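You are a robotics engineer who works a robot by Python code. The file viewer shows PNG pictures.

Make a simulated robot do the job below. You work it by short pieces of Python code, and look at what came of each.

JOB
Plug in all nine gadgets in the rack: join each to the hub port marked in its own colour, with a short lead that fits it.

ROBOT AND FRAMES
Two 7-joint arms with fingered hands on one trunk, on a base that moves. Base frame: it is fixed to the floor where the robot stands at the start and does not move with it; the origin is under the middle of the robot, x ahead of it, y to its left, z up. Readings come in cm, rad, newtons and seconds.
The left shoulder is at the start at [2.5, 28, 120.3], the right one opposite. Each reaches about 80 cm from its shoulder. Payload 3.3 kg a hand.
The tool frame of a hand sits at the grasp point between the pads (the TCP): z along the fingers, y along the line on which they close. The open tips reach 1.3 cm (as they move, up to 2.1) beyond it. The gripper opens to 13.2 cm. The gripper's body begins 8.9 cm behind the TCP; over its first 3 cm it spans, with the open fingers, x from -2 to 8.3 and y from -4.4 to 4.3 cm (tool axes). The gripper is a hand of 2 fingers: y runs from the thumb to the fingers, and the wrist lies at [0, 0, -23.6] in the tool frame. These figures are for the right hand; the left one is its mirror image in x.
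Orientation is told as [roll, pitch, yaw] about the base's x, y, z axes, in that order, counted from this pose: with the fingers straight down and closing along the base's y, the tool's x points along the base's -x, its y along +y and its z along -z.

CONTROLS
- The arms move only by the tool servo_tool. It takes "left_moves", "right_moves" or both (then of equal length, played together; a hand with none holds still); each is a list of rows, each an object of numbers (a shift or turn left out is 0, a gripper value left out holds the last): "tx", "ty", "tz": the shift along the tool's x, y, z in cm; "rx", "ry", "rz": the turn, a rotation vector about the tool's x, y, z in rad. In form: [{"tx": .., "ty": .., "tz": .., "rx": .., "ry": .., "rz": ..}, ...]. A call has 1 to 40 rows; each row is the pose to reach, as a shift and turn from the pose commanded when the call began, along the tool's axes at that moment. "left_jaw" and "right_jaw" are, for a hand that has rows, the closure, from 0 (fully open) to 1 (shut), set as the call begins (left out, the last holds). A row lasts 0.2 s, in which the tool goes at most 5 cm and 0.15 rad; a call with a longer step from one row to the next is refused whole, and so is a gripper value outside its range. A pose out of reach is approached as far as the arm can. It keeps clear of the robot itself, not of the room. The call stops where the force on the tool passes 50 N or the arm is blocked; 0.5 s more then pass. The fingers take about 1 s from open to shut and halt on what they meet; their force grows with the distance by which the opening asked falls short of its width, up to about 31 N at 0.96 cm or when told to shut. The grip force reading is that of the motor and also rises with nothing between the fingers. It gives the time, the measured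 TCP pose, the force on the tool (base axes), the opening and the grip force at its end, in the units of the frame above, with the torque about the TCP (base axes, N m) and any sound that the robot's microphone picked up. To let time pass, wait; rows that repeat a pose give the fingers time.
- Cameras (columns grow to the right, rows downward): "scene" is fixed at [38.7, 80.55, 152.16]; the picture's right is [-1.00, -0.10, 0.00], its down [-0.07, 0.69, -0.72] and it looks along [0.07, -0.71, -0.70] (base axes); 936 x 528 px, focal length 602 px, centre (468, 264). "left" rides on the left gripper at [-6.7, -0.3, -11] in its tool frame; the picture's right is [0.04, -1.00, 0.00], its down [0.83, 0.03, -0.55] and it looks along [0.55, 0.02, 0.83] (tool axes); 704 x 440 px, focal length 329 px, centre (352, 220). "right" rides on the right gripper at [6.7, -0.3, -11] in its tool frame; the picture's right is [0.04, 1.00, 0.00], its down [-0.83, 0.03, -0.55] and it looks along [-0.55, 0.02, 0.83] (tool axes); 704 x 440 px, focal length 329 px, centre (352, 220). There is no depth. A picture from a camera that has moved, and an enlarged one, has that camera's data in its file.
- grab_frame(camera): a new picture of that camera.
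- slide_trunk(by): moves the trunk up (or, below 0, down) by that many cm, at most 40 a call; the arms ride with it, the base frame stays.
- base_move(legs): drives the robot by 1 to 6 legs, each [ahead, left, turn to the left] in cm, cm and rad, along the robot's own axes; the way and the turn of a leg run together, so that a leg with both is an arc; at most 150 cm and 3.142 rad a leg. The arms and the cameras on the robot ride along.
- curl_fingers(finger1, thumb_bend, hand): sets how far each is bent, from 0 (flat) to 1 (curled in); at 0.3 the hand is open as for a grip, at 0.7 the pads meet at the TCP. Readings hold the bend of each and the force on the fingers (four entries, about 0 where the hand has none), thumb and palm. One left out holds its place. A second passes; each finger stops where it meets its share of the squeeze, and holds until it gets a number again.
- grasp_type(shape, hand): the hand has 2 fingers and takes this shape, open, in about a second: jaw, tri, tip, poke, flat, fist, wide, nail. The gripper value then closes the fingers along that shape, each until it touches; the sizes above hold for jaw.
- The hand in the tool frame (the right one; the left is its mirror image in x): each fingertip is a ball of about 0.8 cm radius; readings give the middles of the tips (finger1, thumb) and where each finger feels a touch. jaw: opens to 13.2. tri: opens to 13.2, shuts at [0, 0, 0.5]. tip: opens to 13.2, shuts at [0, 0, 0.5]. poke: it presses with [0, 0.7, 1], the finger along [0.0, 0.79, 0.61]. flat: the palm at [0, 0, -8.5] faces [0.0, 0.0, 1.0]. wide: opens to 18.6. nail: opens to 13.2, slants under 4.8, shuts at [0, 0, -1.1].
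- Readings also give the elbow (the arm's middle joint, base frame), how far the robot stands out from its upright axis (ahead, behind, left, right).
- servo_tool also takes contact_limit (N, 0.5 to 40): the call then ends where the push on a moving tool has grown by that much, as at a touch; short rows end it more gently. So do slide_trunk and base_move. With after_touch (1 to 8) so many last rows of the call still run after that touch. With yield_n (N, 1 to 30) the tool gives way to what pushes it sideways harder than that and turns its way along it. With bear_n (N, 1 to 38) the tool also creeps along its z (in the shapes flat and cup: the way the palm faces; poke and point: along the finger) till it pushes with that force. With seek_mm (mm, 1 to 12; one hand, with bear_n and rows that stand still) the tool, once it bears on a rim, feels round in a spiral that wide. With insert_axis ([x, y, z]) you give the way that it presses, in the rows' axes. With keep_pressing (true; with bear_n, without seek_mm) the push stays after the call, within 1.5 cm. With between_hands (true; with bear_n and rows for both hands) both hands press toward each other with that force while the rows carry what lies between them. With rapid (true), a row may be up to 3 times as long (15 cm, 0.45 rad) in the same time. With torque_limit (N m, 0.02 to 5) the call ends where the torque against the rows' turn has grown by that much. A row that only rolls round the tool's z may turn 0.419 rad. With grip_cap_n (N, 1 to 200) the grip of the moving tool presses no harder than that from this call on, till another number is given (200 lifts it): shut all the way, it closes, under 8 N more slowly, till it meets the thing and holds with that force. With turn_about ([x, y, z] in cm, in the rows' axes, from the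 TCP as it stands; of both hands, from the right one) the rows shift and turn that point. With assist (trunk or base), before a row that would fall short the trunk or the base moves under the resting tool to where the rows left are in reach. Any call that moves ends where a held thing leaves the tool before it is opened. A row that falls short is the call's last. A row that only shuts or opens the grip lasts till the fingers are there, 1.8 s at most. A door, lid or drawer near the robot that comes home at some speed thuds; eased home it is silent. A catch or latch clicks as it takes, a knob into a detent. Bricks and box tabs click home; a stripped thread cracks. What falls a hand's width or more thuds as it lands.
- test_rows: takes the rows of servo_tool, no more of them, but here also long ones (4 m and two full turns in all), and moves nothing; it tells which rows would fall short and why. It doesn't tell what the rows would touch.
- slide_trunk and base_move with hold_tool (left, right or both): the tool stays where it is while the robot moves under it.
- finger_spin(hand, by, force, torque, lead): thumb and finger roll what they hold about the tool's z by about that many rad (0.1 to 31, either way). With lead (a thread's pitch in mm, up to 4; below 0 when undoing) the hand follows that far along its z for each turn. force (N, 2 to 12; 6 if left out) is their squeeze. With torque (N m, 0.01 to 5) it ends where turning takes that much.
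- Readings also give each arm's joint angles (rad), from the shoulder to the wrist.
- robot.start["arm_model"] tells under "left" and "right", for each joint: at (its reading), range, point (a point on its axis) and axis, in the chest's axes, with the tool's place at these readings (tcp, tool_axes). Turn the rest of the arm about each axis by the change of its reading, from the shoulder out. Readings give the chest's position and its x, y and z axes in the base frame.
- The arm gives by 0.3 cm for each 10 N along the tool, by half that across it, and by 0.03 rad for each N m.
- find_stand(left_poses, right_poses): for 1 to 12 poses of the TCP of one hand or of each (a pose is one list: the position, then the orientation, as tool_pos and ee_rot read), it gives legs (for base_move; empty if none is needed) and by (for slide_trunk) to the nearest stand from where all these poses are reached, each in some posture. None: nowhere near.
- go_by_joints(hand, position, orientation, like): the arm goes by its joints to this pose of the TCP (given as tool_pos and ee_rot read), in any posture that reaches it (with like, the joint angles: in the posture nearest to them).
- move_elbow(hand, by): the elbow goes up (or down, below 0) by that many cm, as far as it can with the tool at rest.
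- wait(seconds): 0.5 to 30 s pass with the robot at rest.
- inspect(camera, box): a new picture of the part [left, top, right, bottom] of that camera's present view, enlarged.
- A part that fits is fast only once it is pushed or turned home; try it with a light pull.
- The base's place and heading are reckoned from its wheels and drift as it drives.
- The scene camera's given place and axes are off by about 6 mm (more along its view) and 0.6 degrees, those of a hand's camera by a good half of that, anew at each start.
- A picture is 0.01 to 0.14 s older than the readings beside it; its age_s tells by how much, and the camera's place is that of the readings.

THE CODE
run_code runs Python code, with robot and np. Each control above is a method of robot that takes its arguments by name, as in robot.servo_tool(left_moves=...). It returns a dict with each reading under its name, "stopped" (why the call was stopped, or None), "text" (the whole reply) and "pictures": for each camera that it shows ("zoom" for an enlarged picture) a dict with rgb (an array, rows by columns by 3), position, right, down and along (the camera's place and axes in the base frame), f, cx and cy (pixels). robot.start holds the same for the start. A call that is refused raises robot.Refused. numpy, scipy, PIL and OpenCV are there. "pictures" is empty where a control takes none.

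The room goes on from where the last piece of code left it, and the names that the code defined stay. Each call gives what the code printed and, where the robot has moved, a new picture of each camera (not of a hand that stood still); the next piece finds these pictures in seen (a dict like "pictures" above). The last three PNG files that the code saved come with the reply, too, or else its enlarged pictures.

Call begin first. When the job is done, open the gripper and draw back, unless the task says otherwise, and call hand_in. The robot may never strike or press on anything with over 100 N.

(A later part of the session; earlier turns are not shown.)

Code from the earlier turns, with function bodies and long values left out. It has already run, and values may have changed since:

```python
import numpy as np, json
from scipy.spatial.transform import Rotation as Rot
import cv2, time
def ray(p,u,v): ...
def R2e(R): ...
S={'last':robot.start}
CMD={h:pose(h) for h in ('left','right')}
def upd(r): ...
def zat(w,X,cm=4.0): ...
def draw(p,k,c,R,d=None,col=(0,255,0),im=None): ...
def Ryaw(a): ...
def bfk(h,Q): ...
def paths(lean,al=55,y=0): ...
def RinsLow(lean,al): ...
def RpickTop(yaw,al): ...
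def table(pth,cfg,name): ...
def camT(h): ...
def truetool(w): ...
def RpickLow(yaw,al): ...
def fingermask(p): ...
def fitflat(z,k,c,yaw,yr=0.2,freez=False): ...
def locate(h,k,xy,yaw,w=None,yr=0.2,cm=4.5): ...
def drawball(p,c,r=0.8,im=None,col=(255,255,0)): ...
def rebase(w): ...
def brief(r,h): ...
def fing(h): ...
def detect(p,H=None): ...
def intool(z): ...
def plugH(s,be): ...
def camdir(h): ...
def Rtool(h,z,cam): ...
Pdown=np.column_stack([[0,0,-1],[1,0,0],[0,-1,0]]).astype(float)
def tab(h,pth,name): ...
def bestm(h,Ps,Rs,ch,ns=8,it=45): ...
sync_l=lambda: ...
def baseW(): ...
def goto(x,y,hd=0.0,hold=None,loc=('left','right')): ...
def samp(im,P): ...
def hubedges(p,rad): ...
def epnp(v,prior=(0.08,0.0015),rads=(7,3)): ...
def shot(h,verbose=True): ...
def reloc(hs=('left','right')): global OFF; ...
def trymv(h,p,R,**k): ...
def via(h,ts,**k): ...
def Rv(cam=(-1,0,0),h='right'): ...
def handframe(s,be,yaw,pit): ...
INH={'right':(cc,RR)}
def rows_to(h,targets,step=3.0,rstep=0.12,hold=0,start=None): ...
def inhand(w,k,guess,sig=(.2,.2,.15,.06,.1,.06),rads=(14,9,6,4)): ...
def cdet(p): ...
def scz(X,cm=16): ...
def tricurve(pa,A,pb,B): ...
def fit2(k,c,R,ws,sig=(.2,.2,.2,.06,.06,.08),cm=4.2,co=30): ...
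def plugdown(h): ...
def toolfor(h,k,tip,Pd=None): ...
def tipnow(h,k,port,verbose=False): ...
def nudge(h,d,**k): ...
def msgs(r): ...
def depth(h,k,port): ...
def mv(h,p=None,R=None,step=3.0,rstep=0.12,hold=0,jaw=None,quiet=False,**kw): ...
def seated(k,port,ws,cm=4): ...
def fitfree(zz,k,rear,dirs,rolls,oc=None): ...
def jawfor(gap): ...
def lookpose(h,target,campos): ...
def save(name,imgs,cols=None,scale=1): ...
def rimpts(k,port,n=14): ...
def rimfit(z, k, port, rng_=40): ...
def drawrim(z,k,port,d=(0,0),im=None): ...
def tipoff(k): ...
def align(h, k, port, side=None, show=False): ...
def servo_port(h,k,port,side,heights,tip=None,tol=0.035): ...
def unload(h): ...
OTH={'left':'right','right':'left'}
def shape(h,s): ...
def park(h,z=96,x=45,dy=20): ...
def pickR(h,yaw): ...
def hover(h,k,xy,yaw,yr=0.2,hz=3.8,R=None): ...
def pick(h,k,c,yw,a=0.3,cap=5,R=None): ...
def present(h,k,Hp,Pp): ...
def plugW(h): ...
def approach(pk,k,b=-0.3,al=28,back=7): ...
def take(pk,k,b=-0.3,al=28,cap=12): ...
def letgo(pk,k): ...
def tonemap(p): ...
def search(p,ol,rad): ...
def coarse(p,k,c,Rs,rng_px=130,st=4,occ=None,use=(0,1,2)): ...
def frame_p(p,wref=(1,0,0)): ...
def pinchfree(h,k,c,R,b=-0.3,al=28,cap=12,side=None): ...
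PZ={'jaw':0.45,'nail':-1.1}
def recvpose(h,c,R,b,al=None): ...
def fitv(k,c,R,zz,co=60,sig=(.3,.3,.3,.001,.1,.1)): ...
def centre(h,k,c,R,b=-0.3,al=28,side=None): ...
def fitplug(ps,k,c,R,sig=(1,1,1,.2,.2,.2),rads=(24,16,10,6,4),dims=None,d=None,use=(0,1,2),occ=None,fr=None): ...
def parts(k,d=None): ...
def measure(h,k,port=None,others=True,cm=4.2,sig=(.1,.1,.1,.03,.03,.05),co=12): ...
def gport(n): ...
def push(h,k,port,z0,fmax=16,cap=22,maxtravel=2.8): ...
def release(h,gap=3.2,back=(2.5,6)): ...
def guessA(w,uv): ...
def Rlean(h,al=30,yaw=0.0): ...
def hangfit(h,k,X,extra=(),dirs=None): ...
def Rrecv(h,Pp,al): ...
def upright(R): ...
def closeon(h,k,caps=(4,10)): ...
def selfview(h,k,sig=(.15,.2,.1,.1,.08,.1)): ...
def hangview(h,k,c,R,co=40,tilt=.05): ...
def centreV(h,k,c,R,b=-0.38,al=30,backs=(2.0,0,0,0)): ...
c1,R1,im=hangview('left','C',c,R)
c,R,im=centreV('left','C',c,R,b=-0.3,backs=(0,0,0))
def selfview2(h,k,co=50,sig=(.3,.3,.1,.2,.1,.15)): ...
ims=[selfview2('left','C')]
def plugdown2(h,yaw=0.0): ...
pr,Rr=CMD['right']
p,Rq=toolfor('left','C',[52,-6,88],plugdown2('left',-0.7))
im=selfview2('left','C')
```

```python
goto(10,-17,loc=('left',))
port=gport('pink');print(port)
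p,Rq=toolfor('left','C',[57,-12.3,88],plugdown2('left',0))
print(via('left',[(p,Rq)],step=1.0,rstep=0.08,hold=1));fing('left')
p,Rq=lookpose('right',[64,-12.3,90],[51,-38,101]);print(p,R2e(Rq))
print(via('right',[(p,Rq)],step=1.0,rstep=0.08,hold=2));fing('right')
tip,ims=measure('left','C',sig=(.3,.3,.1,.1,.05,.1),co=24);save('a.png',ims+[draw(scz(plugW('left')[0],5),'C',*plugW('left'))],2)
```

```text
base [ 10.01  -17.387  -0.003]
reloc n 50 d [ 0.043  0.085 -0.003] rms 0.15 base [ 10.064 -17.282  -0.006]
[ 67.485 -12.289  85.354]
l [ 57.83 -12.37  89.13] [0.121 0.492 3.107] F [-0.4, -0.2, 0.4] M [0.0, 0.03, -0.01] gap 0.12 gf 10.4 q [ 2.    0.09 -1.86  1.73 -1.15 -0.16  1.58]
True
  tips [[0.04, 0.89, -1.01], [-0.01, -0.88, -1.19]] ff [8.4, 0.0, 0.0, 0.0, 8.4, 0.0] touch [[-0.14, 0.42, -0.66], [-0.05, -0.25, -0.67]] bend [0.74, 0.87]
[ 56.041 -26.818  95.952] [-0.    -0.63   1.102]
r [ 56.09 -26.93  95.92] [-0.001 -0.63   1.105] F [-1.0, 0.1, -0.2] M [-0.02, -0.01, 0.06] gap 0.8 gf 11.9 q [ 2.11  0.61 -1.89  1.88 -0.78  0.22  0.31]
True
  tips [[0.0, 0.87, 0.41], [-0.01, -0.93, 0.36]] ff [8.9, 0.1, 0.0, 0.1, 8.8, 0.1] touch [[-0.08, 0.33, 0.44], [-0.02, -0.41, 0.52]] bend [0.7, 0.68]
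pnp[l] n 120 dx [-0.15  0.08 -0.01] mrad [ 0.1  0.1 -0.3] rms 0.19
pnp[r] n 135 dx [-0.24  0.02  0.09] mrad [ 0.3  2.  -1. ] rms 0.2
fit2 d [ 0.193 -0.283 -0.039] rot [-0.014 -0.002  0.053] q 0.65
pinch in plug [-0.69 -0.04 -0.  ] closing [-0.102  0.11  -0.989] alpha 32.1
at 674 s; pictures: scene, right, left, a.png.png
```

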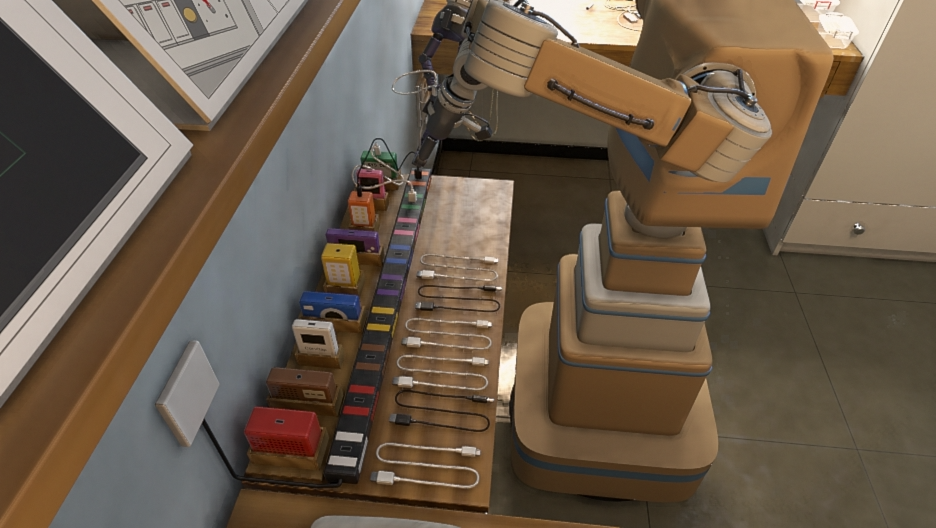

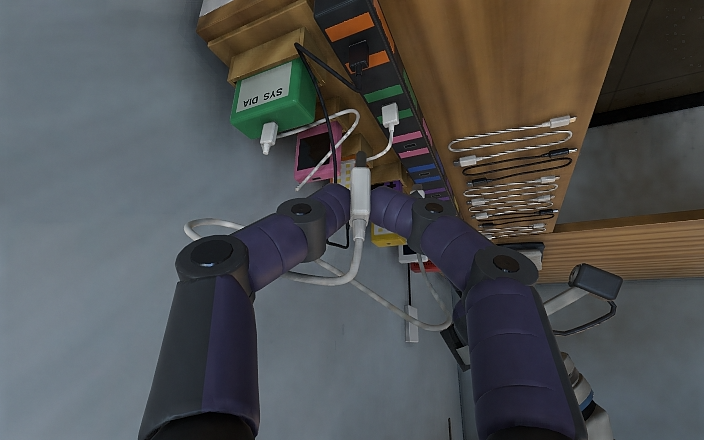

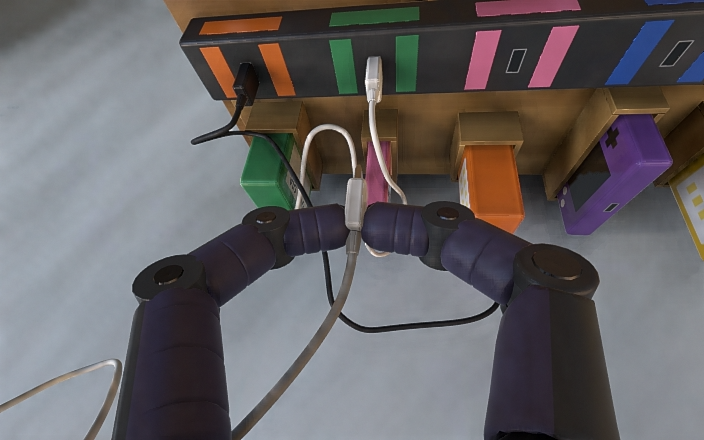

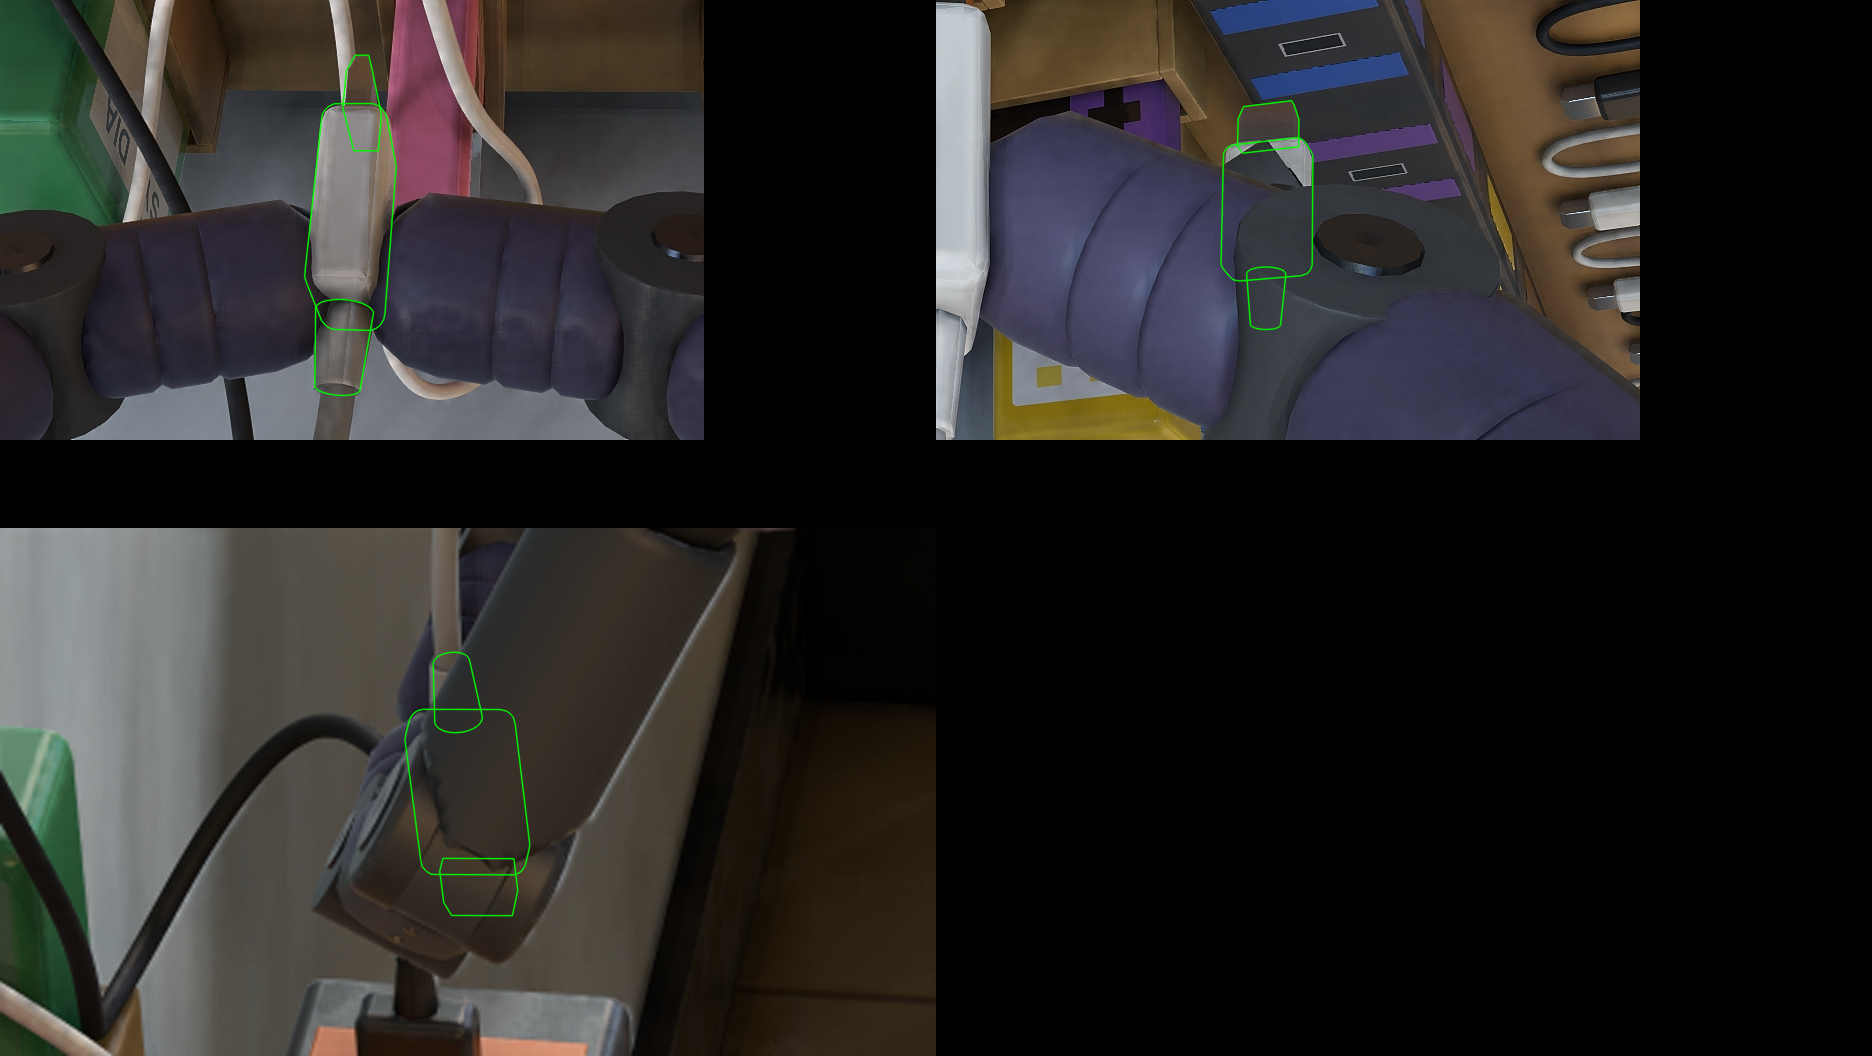

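```python
p,Rq=lookpose('right',[62,-12.3,95],[54,-39,96]);print(p,R2e(Rq))
print(via('right',[(p,Rq)],step=1.0,rstep=0.08,hold=2));fing('right')
p,Rq=toolfor('left','C',[60,-12.3,88],plugdown2('left',0))
print(via('left',[(p,Rq)],step=1.0,rstep=0.08,hold=2));fing('left')
tip,ims=measure('left','C',port,sig=(.3,.3,.1,.1,.05,.1),co=24);save('a.png',ims,2)
```

```text
[ 57.271 -26.171  95.181] [ 0.    -0.959  1.28 ]
r [ 57.32 -26.23  95.24] [ 0.001 -0.956  1.281] F [0.0, -0.7, 0.5] M [0.0, 0.02, -0.02] gap 0.8 gf 11.7 q [ 1.87  0.8  -1.87  1.83 -0.44  0.29 -0.05]
True
  tips [[0.0, 0.87, 0.41], [-0.01, -0.93, 0.36]] ff [8.7, 0.0, 0.0, 0.1, 8.9, 0.0] touch [[-0.01, 0.42, 0.39], [-0.03, -0.48, 0.41]] bend [0.7, 0.68]
l [ 60.57 -12.52  89.4 ] [0.117 0.549 3.09 ] F [0.3, 0.0, 0.3] M [-0.02, -0.01, -0.01] gap 0.12 gf 10.4 q [ 1.99  0.09 -1.88  1.66 -1.11 -0.21  1.49]
True
  tips [[0.06, 0.9, -1.09], [0.04, -0.84, -1.12]] ff [8.2, 0.0, 0.0, 0.1, 8.3, 0.0] touch [[-0.08, 0.32, -0.53], [-0.02, -0.41, -0.68]] bend [0.74, 0.87]
pnp[l] n 49 dx [-0.1  -0.03  0.09] mrad [-0.1  0.7 -1.3] rms 0.16
pnp[r] n 94 dx [-0.01  0.02  0.1 ] mrad [ 0.4 -0.1 -0.3] rms 0.2
fit2 d [-0.014  0.01   0.015] rot [-0.025 -0.006  0.002] q 0.57
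pinch in plug [-0.68 -0.05 -0.01] closing [-0.108  0.135 -0.985] alpha 32.3
tip-port [-7.559 -0.042  2.675] axis [-0.001  0.007 -1.   ] w [-1.    -0.024  0.001]
at 677 s; pictures: scene, right, left, a.png.png
```

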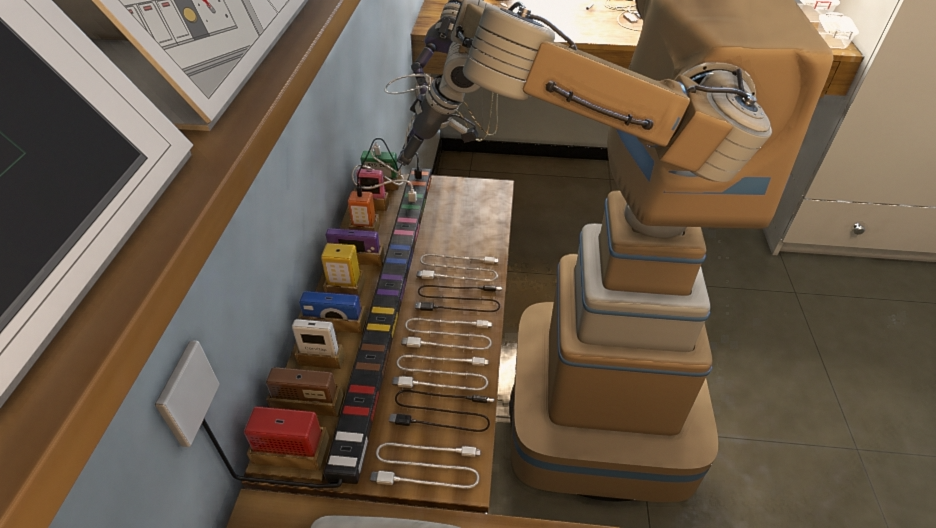

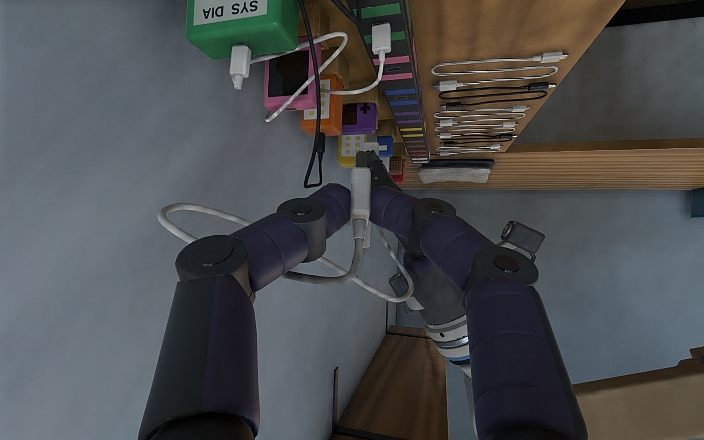

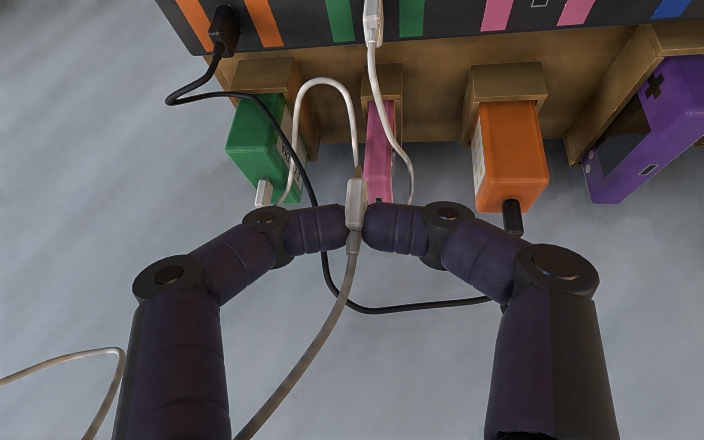

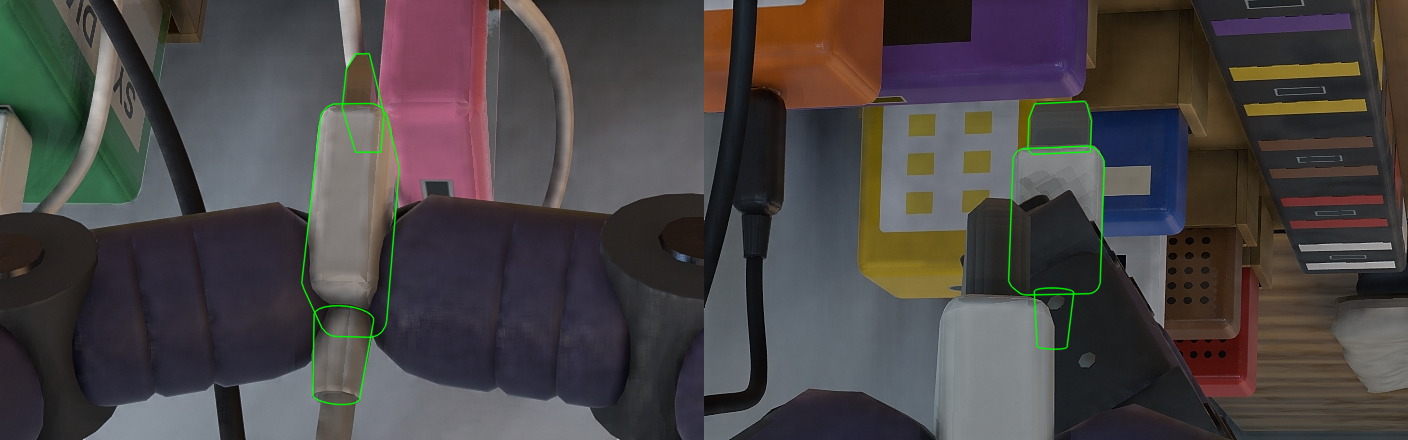

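```python
p,Rq=toolfor('left','C',port+[0,0,1.3],plugdown2('left',0))
print(via('left',[(p+[-3,0,0.3],Rq),(p,Rq)],step=0.5,rstep=0.08,hold=2,contact_limit=3));fing('left')
tip,ims=measure('left','C',port,sig=(.15,.15,.1,.05,.05,.05),co=24);save('a.png',ims,2)
```

```text
l [ 68.11 -12.46  88.12] [0.13  0.553 3.07 ] F [0.8, 0.2, 0.2] M [-0.02, -0.01, 0.0] gap 0.1 gf 9.9 q [ 1.9   0.04 -1.95  1.25 -0.96 -0.09  1.16]
True
  tips [[0.0, 0.74, -0.96], [0.02, -1.0, -1.06]] ff [8.6, 0.1, 0.0, 0.0, 8.7, 0.1] touch [[-0.08, 0.32, -0.66], [-0.16, -0.45, -0.59]] bend [0.74, 0.87]
pnp[l] n 0 dx [0. 0. 0.] mrad [0. 0. 0.] rms 0
pnp[r] n 94 dx [-0.    0.05  0.08] mrad [ 0.5 -0.1 -0.2] rms 0.19
fit2 d [-0.034  0.003 -0.009] rot [ 0.016 -0.016 -0.009] q 0.64
pinch in plug [-0.64 -0.05  0.01] closing [-0.124  0.118 -0.985] alpha 32.1
tip-port [0.102 0.111 1.288] axis [ 0.01   0.012 -1.   ] w [-1.     0.019 -0.01 ]
at 681 s; pictures: scene, left, a.png.png
```

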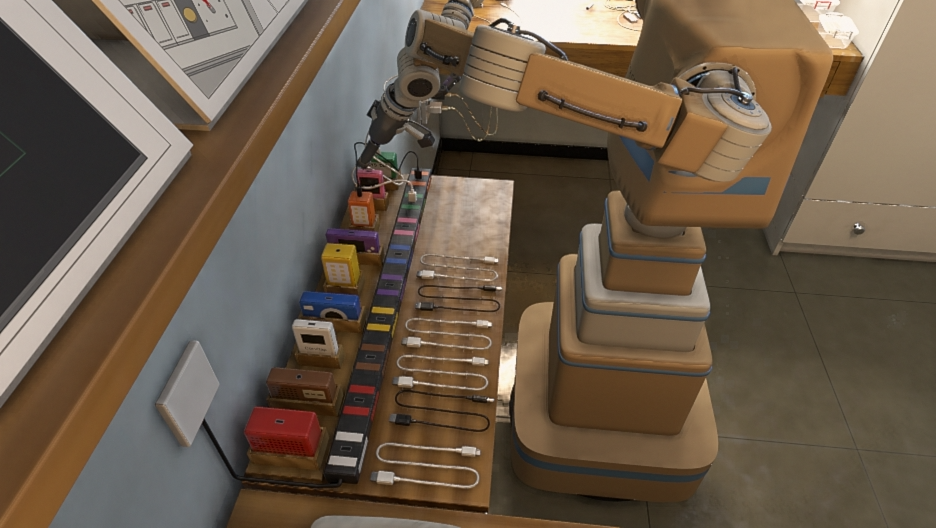

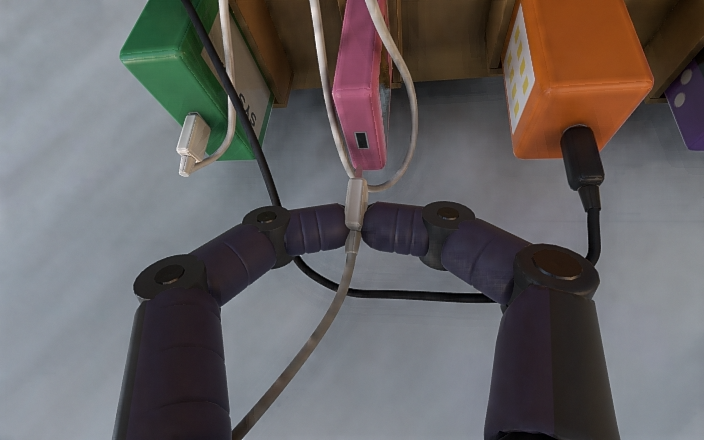

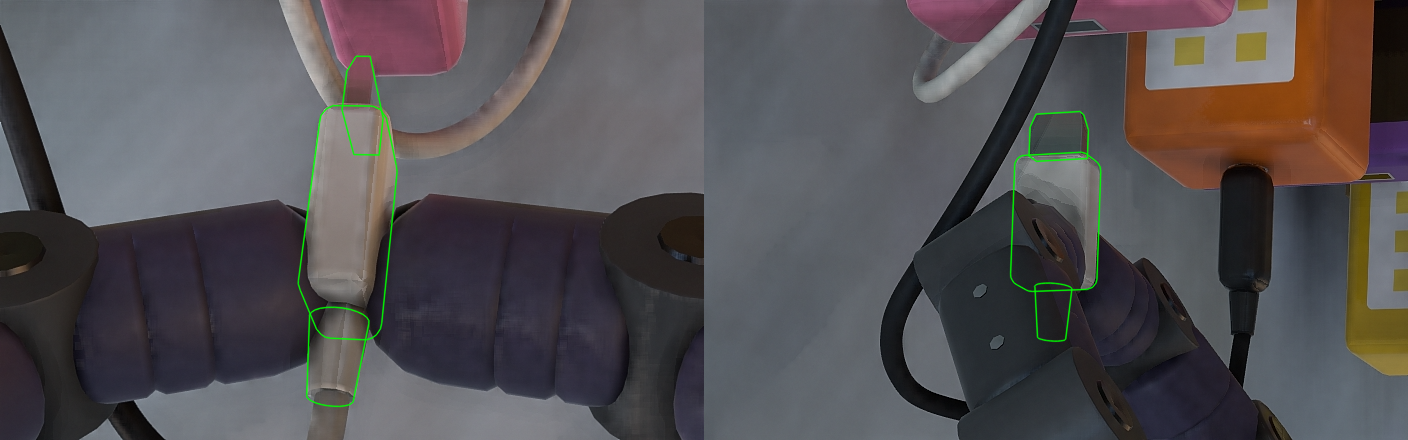

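```python
def servo2(h,k,port,heights=(0.6,0.2),tol=0.035):
    o=OTH[h];tip,ims,st=align(h,k,port,shot(o,False))
    for hz in heights:
        for it in range(4):
            e=port+[0,0,hz]-tip
            if it and np.abs(e[:2]).max()<(tol if hz==heights[-1] else 0.3) and abs(e[2])<0.17:break
            r=nudge(h,e,step=0.4,contact_limit=2.5)
            tip,ims,st=align(h,k,port,shot(o,False))
            if r['stopped']: return tip,ims,False
    return tip,ims,True
tip,ims,ok=servo2('left','C',port);print(ok);save('a.png',ims)
```

```text
tip-port [0.103 0.056 1.332] axis [0.01  0.009] yaw -0.02 | e [ 0.   -0.05  0.07] inhand d [ 0.02  0.   -0.  ] rim 0.9 q 0.72 side 0.019 n 0
tip-port [-0.015  0.013  0.593] axis [0.01  0.008] yaw -0.018 | e [-0.01 -0.01  0.02] inhand d [0.03 0.   0.  ] rim 0.85 q 0.74 side 0.017 n 0
tip-port [ 0.001 -0.022  0.243] axis [0.01  0.005] yaw -0.018 | e [ 0.07  0.01 -0.03] inhand d [0.02 0.   0.  ] rim 0.67 q 0.71 side 0.017 n 0
True
at 683 s; pictures: scene, left, a.png.png
```

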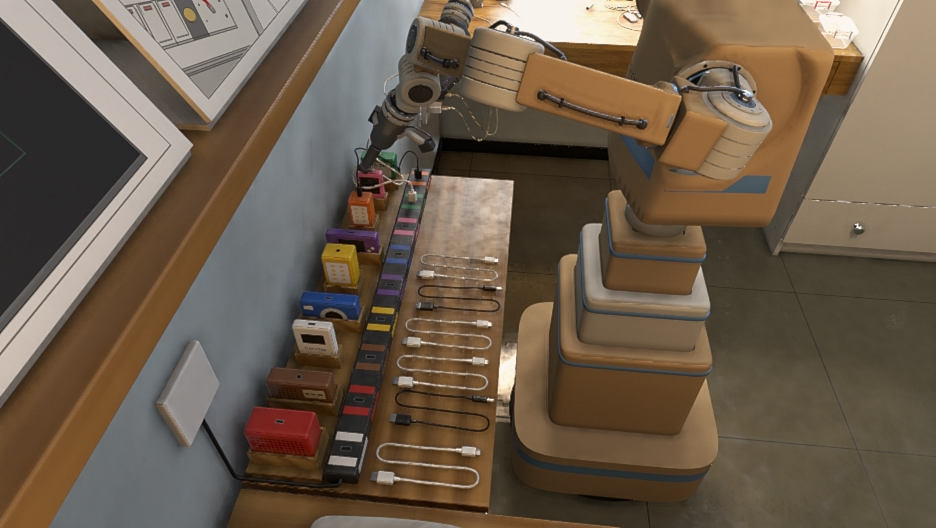

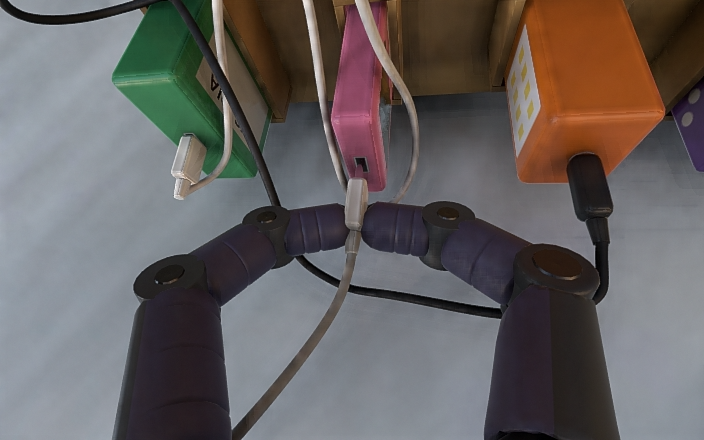

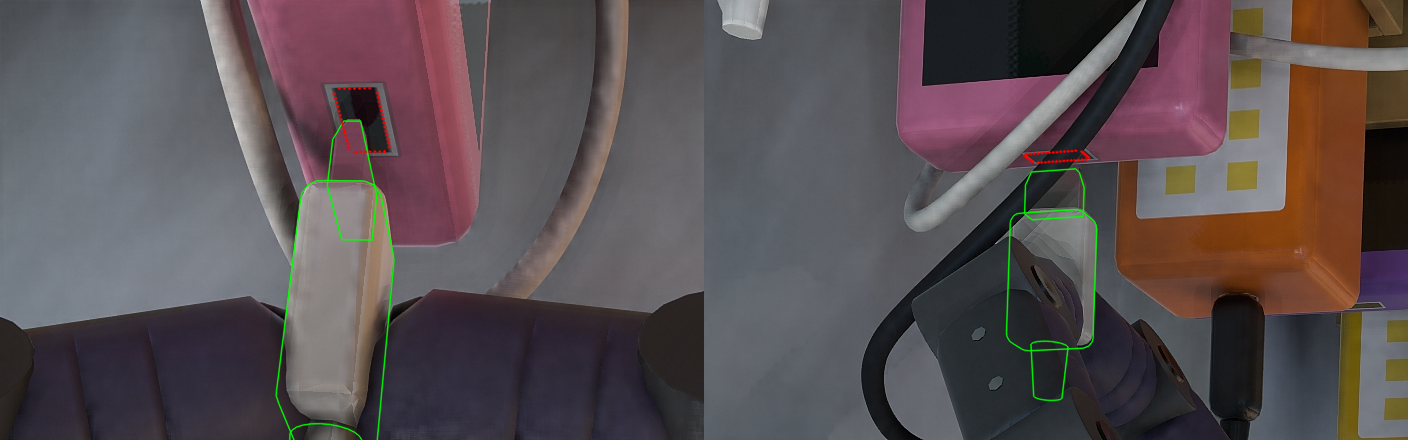

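```python
sn=push('left','C',port,tip[2]-port[2],cap=18);fing('left')
w1=shot('left');w2=shot('right')
save('a.png',[zat(w1,port+[0,0,1],4)['rgb']]+seated('C',port,[w2]))
```

```text
push ['0.16:0.6', '0.00:2.4', '-0.20:4.3', '-0.35:5.9', '-0.40:9.1', '-0.80:6.5', '-1.19:4.0', '-1.41:5.3', '-1.41:9.2', '-1.65:9.7', '-1.68:15.3', '-1.73:19.5'] F [2.3, 1.1, 19.5] snap False
  tips [[0.06, 0.67, -1.19], [0.01, -0.71, -1.41]] ff [20.8, 0.0, 0.0, 0.0, 30.2, 0.1] touch [[-0.22, 0.42, -0.92], [-0.11, -0.39, -0.72]] bend [0.75, 0.9]
pnp[l] n 0 dx [0. 0. 0.] mrad [0. 0. 0.] rms 0
pnp[r] n 101 dx [-0.01  0.03  0.08] mrad [ 0.3 -0.1 -0.2] rms 0.21
seated gap -0.022 xy [ 0. -0.] axis [-0.  0. -1.] q 0.0
at 691 s; pictures: scene, left, a.png.png
```

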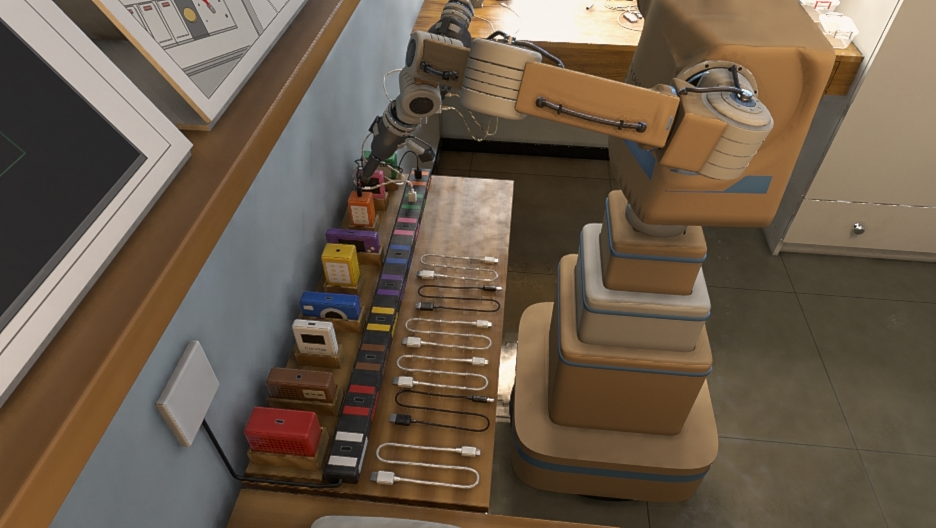

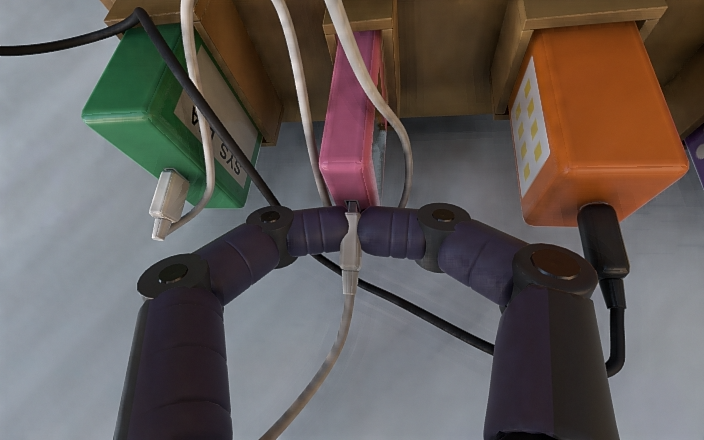

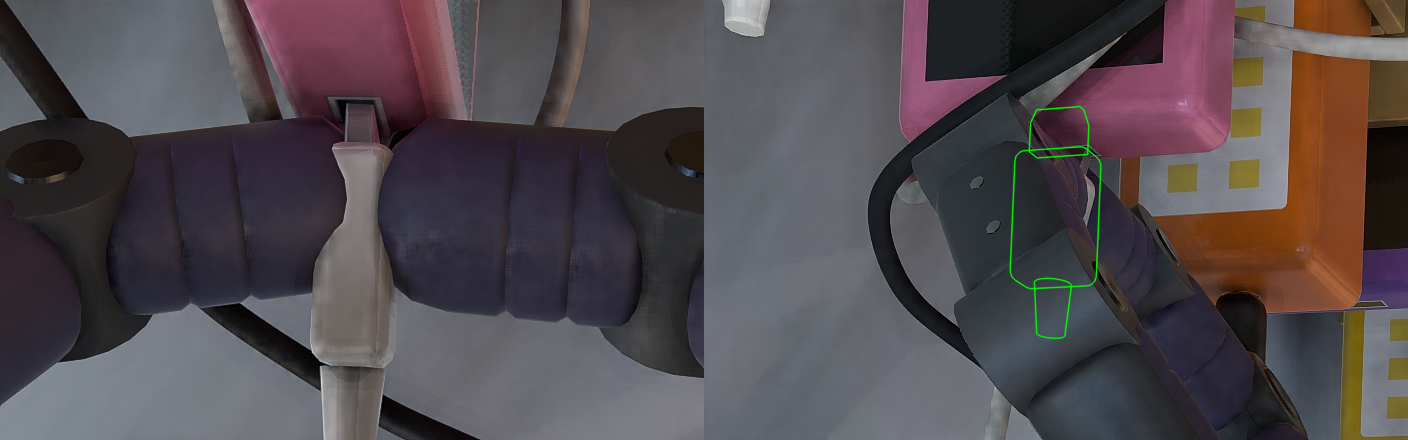

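```python
unload('left');fing('left')
r=mv('left',jaw=jawfor(1.15),hold=4,grip_cap_n=200);fing('left')
ims=[zat(shot('left',False),port+[0,0,1.2],4)['rgb']]
r=nudge('left',[0,0,1.3],step=0.3,contact_limit=2.5);fing('left')
w1=shot('left');w2=shot('right')
save('a.png',ims+[zat(w1,port+[0,0,1.2],4)['rgb'],zat(w2,port+[0,0,1.2],4)['rgb']],2)
```

```text
unloaded [1.8, 1.2, 2.7]
  tips [[-0.02, 0.69, -1.09], [0.03, -0.74, -1.34]] ff [17.0, 0.0, 0.0, 0.0, 15.3, 0.0] touch [[-0.09, 0.38, -0.82], [0.27, -0.29, -0.62]] bend [0.75, 0.9]
l [ 67.99 -12.6   85.34] [0.13  0.555 3.068] F [-2.0, -0.3, 7.5] M [0.07, 0.08, 0.05] gap 1.21 gf 0.1 q [ 1.84  0.02 -1.99  1.24 -0.91 -0.13  1.16]
  tips [[-0.06, 1.33, -1.04], [0.03, -1.47, -1.25]] ff [0.0, 0.1, 0.0, 0.0, 7.5, 0.1] touch [None, [-0.4, -1.25, -0.5]] bend [0.72, 0.57]
  tips [[-0.06, 1.33, -1.04], [0.08, -1.5, -1.07]] ff [0.0, 0.0, 0.0, 0.0, 0.0, 0.0] touch None bend [0.72, 0.57]
pnp[l] n 0 dx [0. 0. 0.] mrad [0. 0. 0.] rms 0
pnp[r] n 102 dx [-0.01  0.06  0.06] mrad [ 0.5  0.  -0.3] rms 0.2
at 696 s; pictures: scene, left, a.png.png
```

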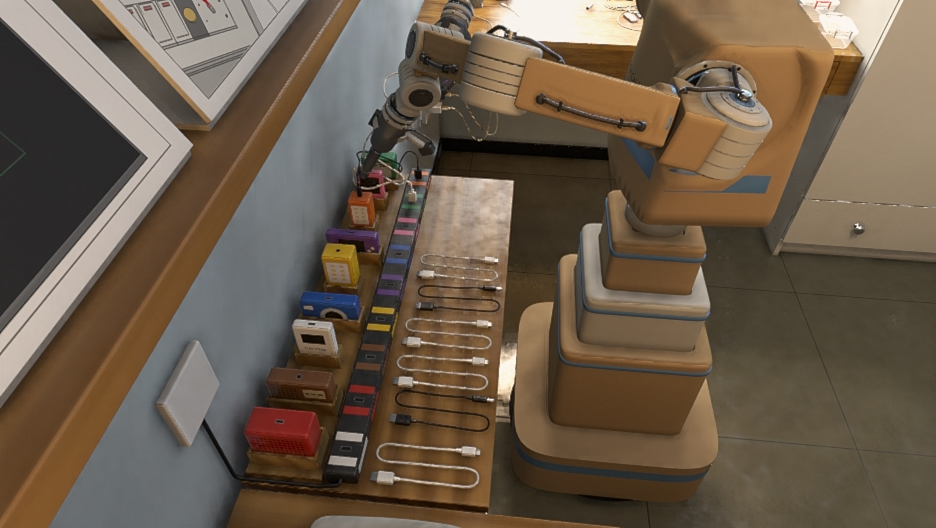

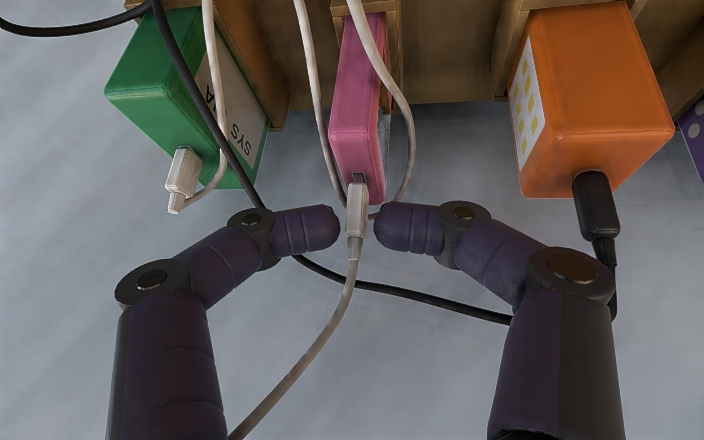

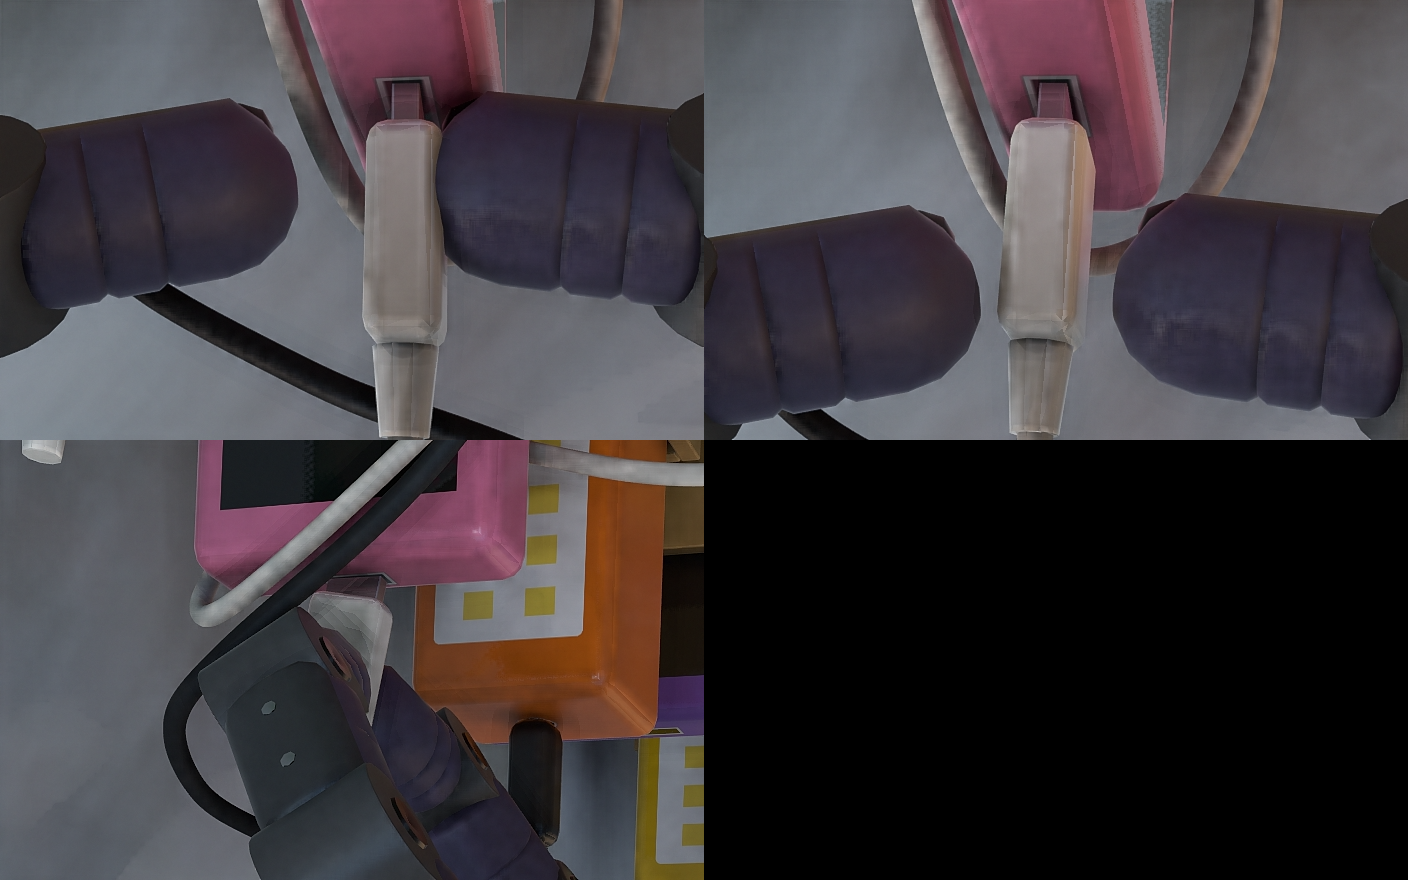

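```python
mv('left',jaw=jawfor(2.5),hold=3,quiet=True)
p,Rq=CMD['left']
r=mv('left',p-2*Rq[:,2]+[-1.5,0,0],step=0.6,contact_limit=2.5,quiet=True)
r=mv('left',p+[-8,0,4.0],Rlean('left',28),step=1,contact_limit=2.5)
shape('left','jaw');mv('left',jaw=jawfor(3.1),hold=5,quiet=True)
w1=shot('left');w2=shot('right')
c=port+[0.2,0,1.35];c,R,ims=fitv('C',c,Pdown,[zat(w1,c,4.2),zat(w2,c,4.2),scz(c,5)],co=20,sig=(.3,.3,.2,.1,.1,.2));save('a.png',ims,2)
```

```text
l [ 60.03 -12.43  90.26] [-0.001  0.492 -3.139] F [-0.6, 0.0, 0.0] M [-0.01, -0.01, -0.01] gap 2.35 gf 0.0 q [ 2.01 -0.06 -1.87  1.48 -1.27 -0.08  1.56]
pnp[l] n 90 dx [-0.17  0.02 -0.05] mrad [ 0.1  0.8 -0.5] rms 0.16
pnp[r] n 93 dx [-0.    0.02  0.11] mrad [ 0.5 -0.  -0.2] rms 0.19
fit [ 67.662 -12.31   86.632] p [-0.16   0.029 -0.987] w [ 0.984  0.083 -0.157] q 0.85
at 705 s; pictures: scene, left, a.png.png
```

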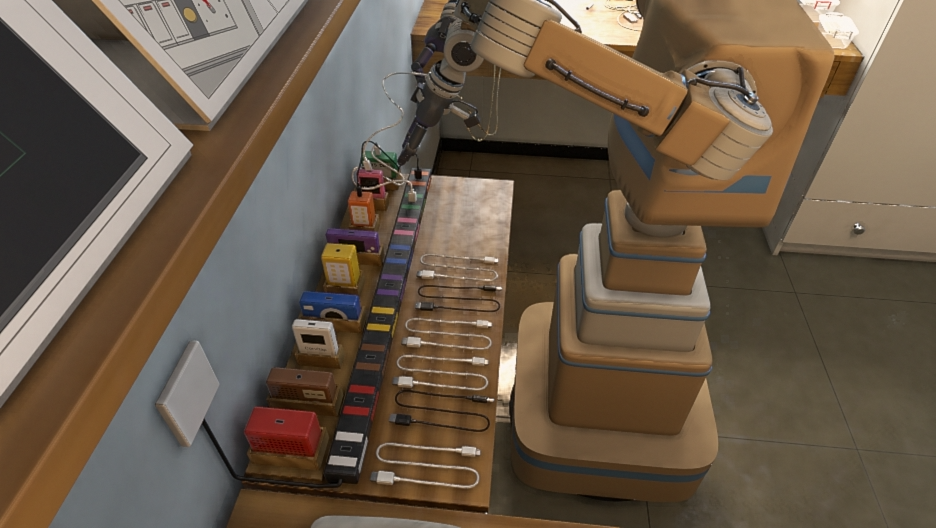

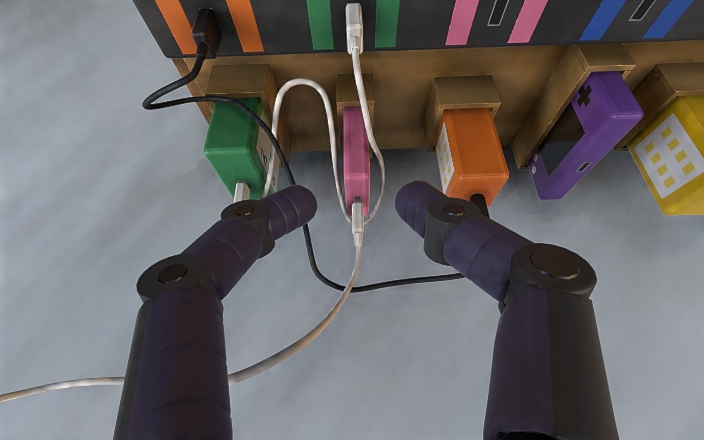

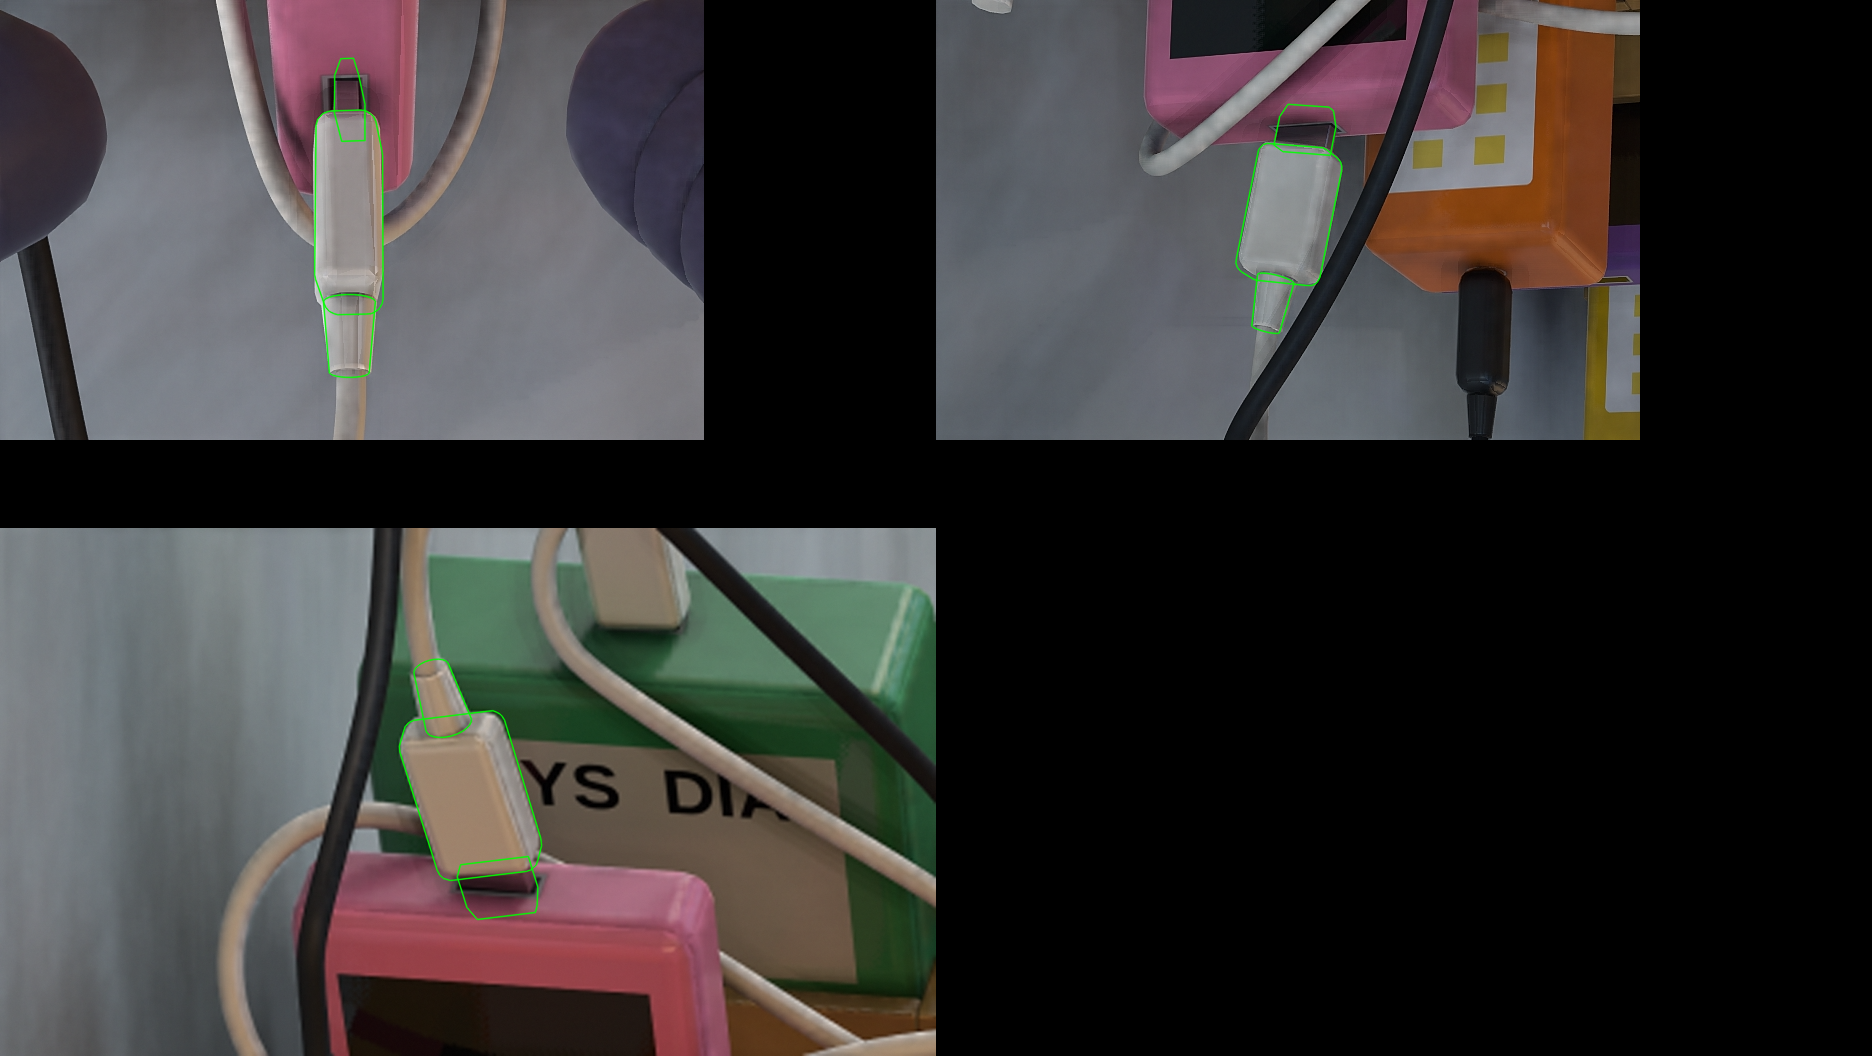

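```python
Rs=Rot.from_rotvec([0,0.16,0]).as_matrix()@Pdown;print(Rs[:,0])
pr_,Rq=recvpose('left',c,Rs,-0.38,30)
print(via('left',[(pr_+[-3.5,0,1.2],Rq),(pr_+[-1.2,0,0.4],Rq)],step=0.6,jaw=jawfor(2.2),hold=2,contact_limit=3,quiet=True))
for it in range(3):
    w1=shot('left',False);w2=shot('right',False);pt,Rt=truetool(w1)
    z1=zat(w1,c,4.2);c1,R1,_,q=fitplug([z1],'C',c,Rs,sig=(.1,.03,.2,.05,.05,.02),rads=(14,9,6,4),occ=[fingermask(z1)])
    CMD['left']=(pt+c-c1,Rt);e=pr_-CMD['left'][0];print((c1-c).round(2),q,'err',e.round(2))
    if np.abs(e).max()<0.08:break
    r=mv('left',pr_,Rq,step=0.4,hold=2,contact_limit=3,quiet=True)
closeon('left','C')
pt,Rt=CMD['left'];INH['left']=(Rt.T@(c-pt),Rt.T@Rs)
tip,ims=measure('left','C',port,sig=(.15,.15,.1,.05,.05,.05),co=16);save('a.png',ims,2)
```

```text
[-0.159  0.    -0.987]
True
[-0.    0.04  0.01] 0.7878787878787878 err [ 1.16  0.08 -0.49]
[-0.    0.13 -0.01] 0.5737704918032787 err [-0.06 -0.15  0.02]
[ 0.   -0.02  0.01] 0.9365079365079365 err [ 0.17  0.04 -0.12]
  tips [[0.04, 1.03, 0.5], [0.04, -0.88, 0.51]] ff [4.0, 0.0, 0.0, 0.1, 4.0, 0.0] touch [[-0.02, 0.46, 0.46], [-0.04, -0.27, 0.48]] bend [0.69, 0.7]
  tips [[0.04, 1.03, 0.5], [0.04, -0.88, 0.51]] ff [8.9, 0.0, 0.0, 0.0, 8.9, 0.1] touch [[0.01, 0.36, 0.43], [0.05, -0.29, 0.5]] bend [0.69, 0.7]
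pnp[l] n 0 dx [0. 0. 0.] mrad [0. 0. 0.] rms 0
pnp[r] n 98 dx [-0.    0.03  0.1 ] mrad [ 0.5 -0.1 -0.2] rms 0.2
fit2 d [ 0.093 -0.338  0.047] rot [-0.005 -0.015 -0.009] q 0.63
pinch in plug [-0.48  0.33 -0.04] closing [ 0.015 -0.005  1.   ] alpha 30.5
tip-port [-0.615 -0.156 -0.272] axis [-0.164 -0.019 -0.986] w [ 0.986 -0.001 -0.164]
at 723 s; pictures: scene, left, a.png.png
```

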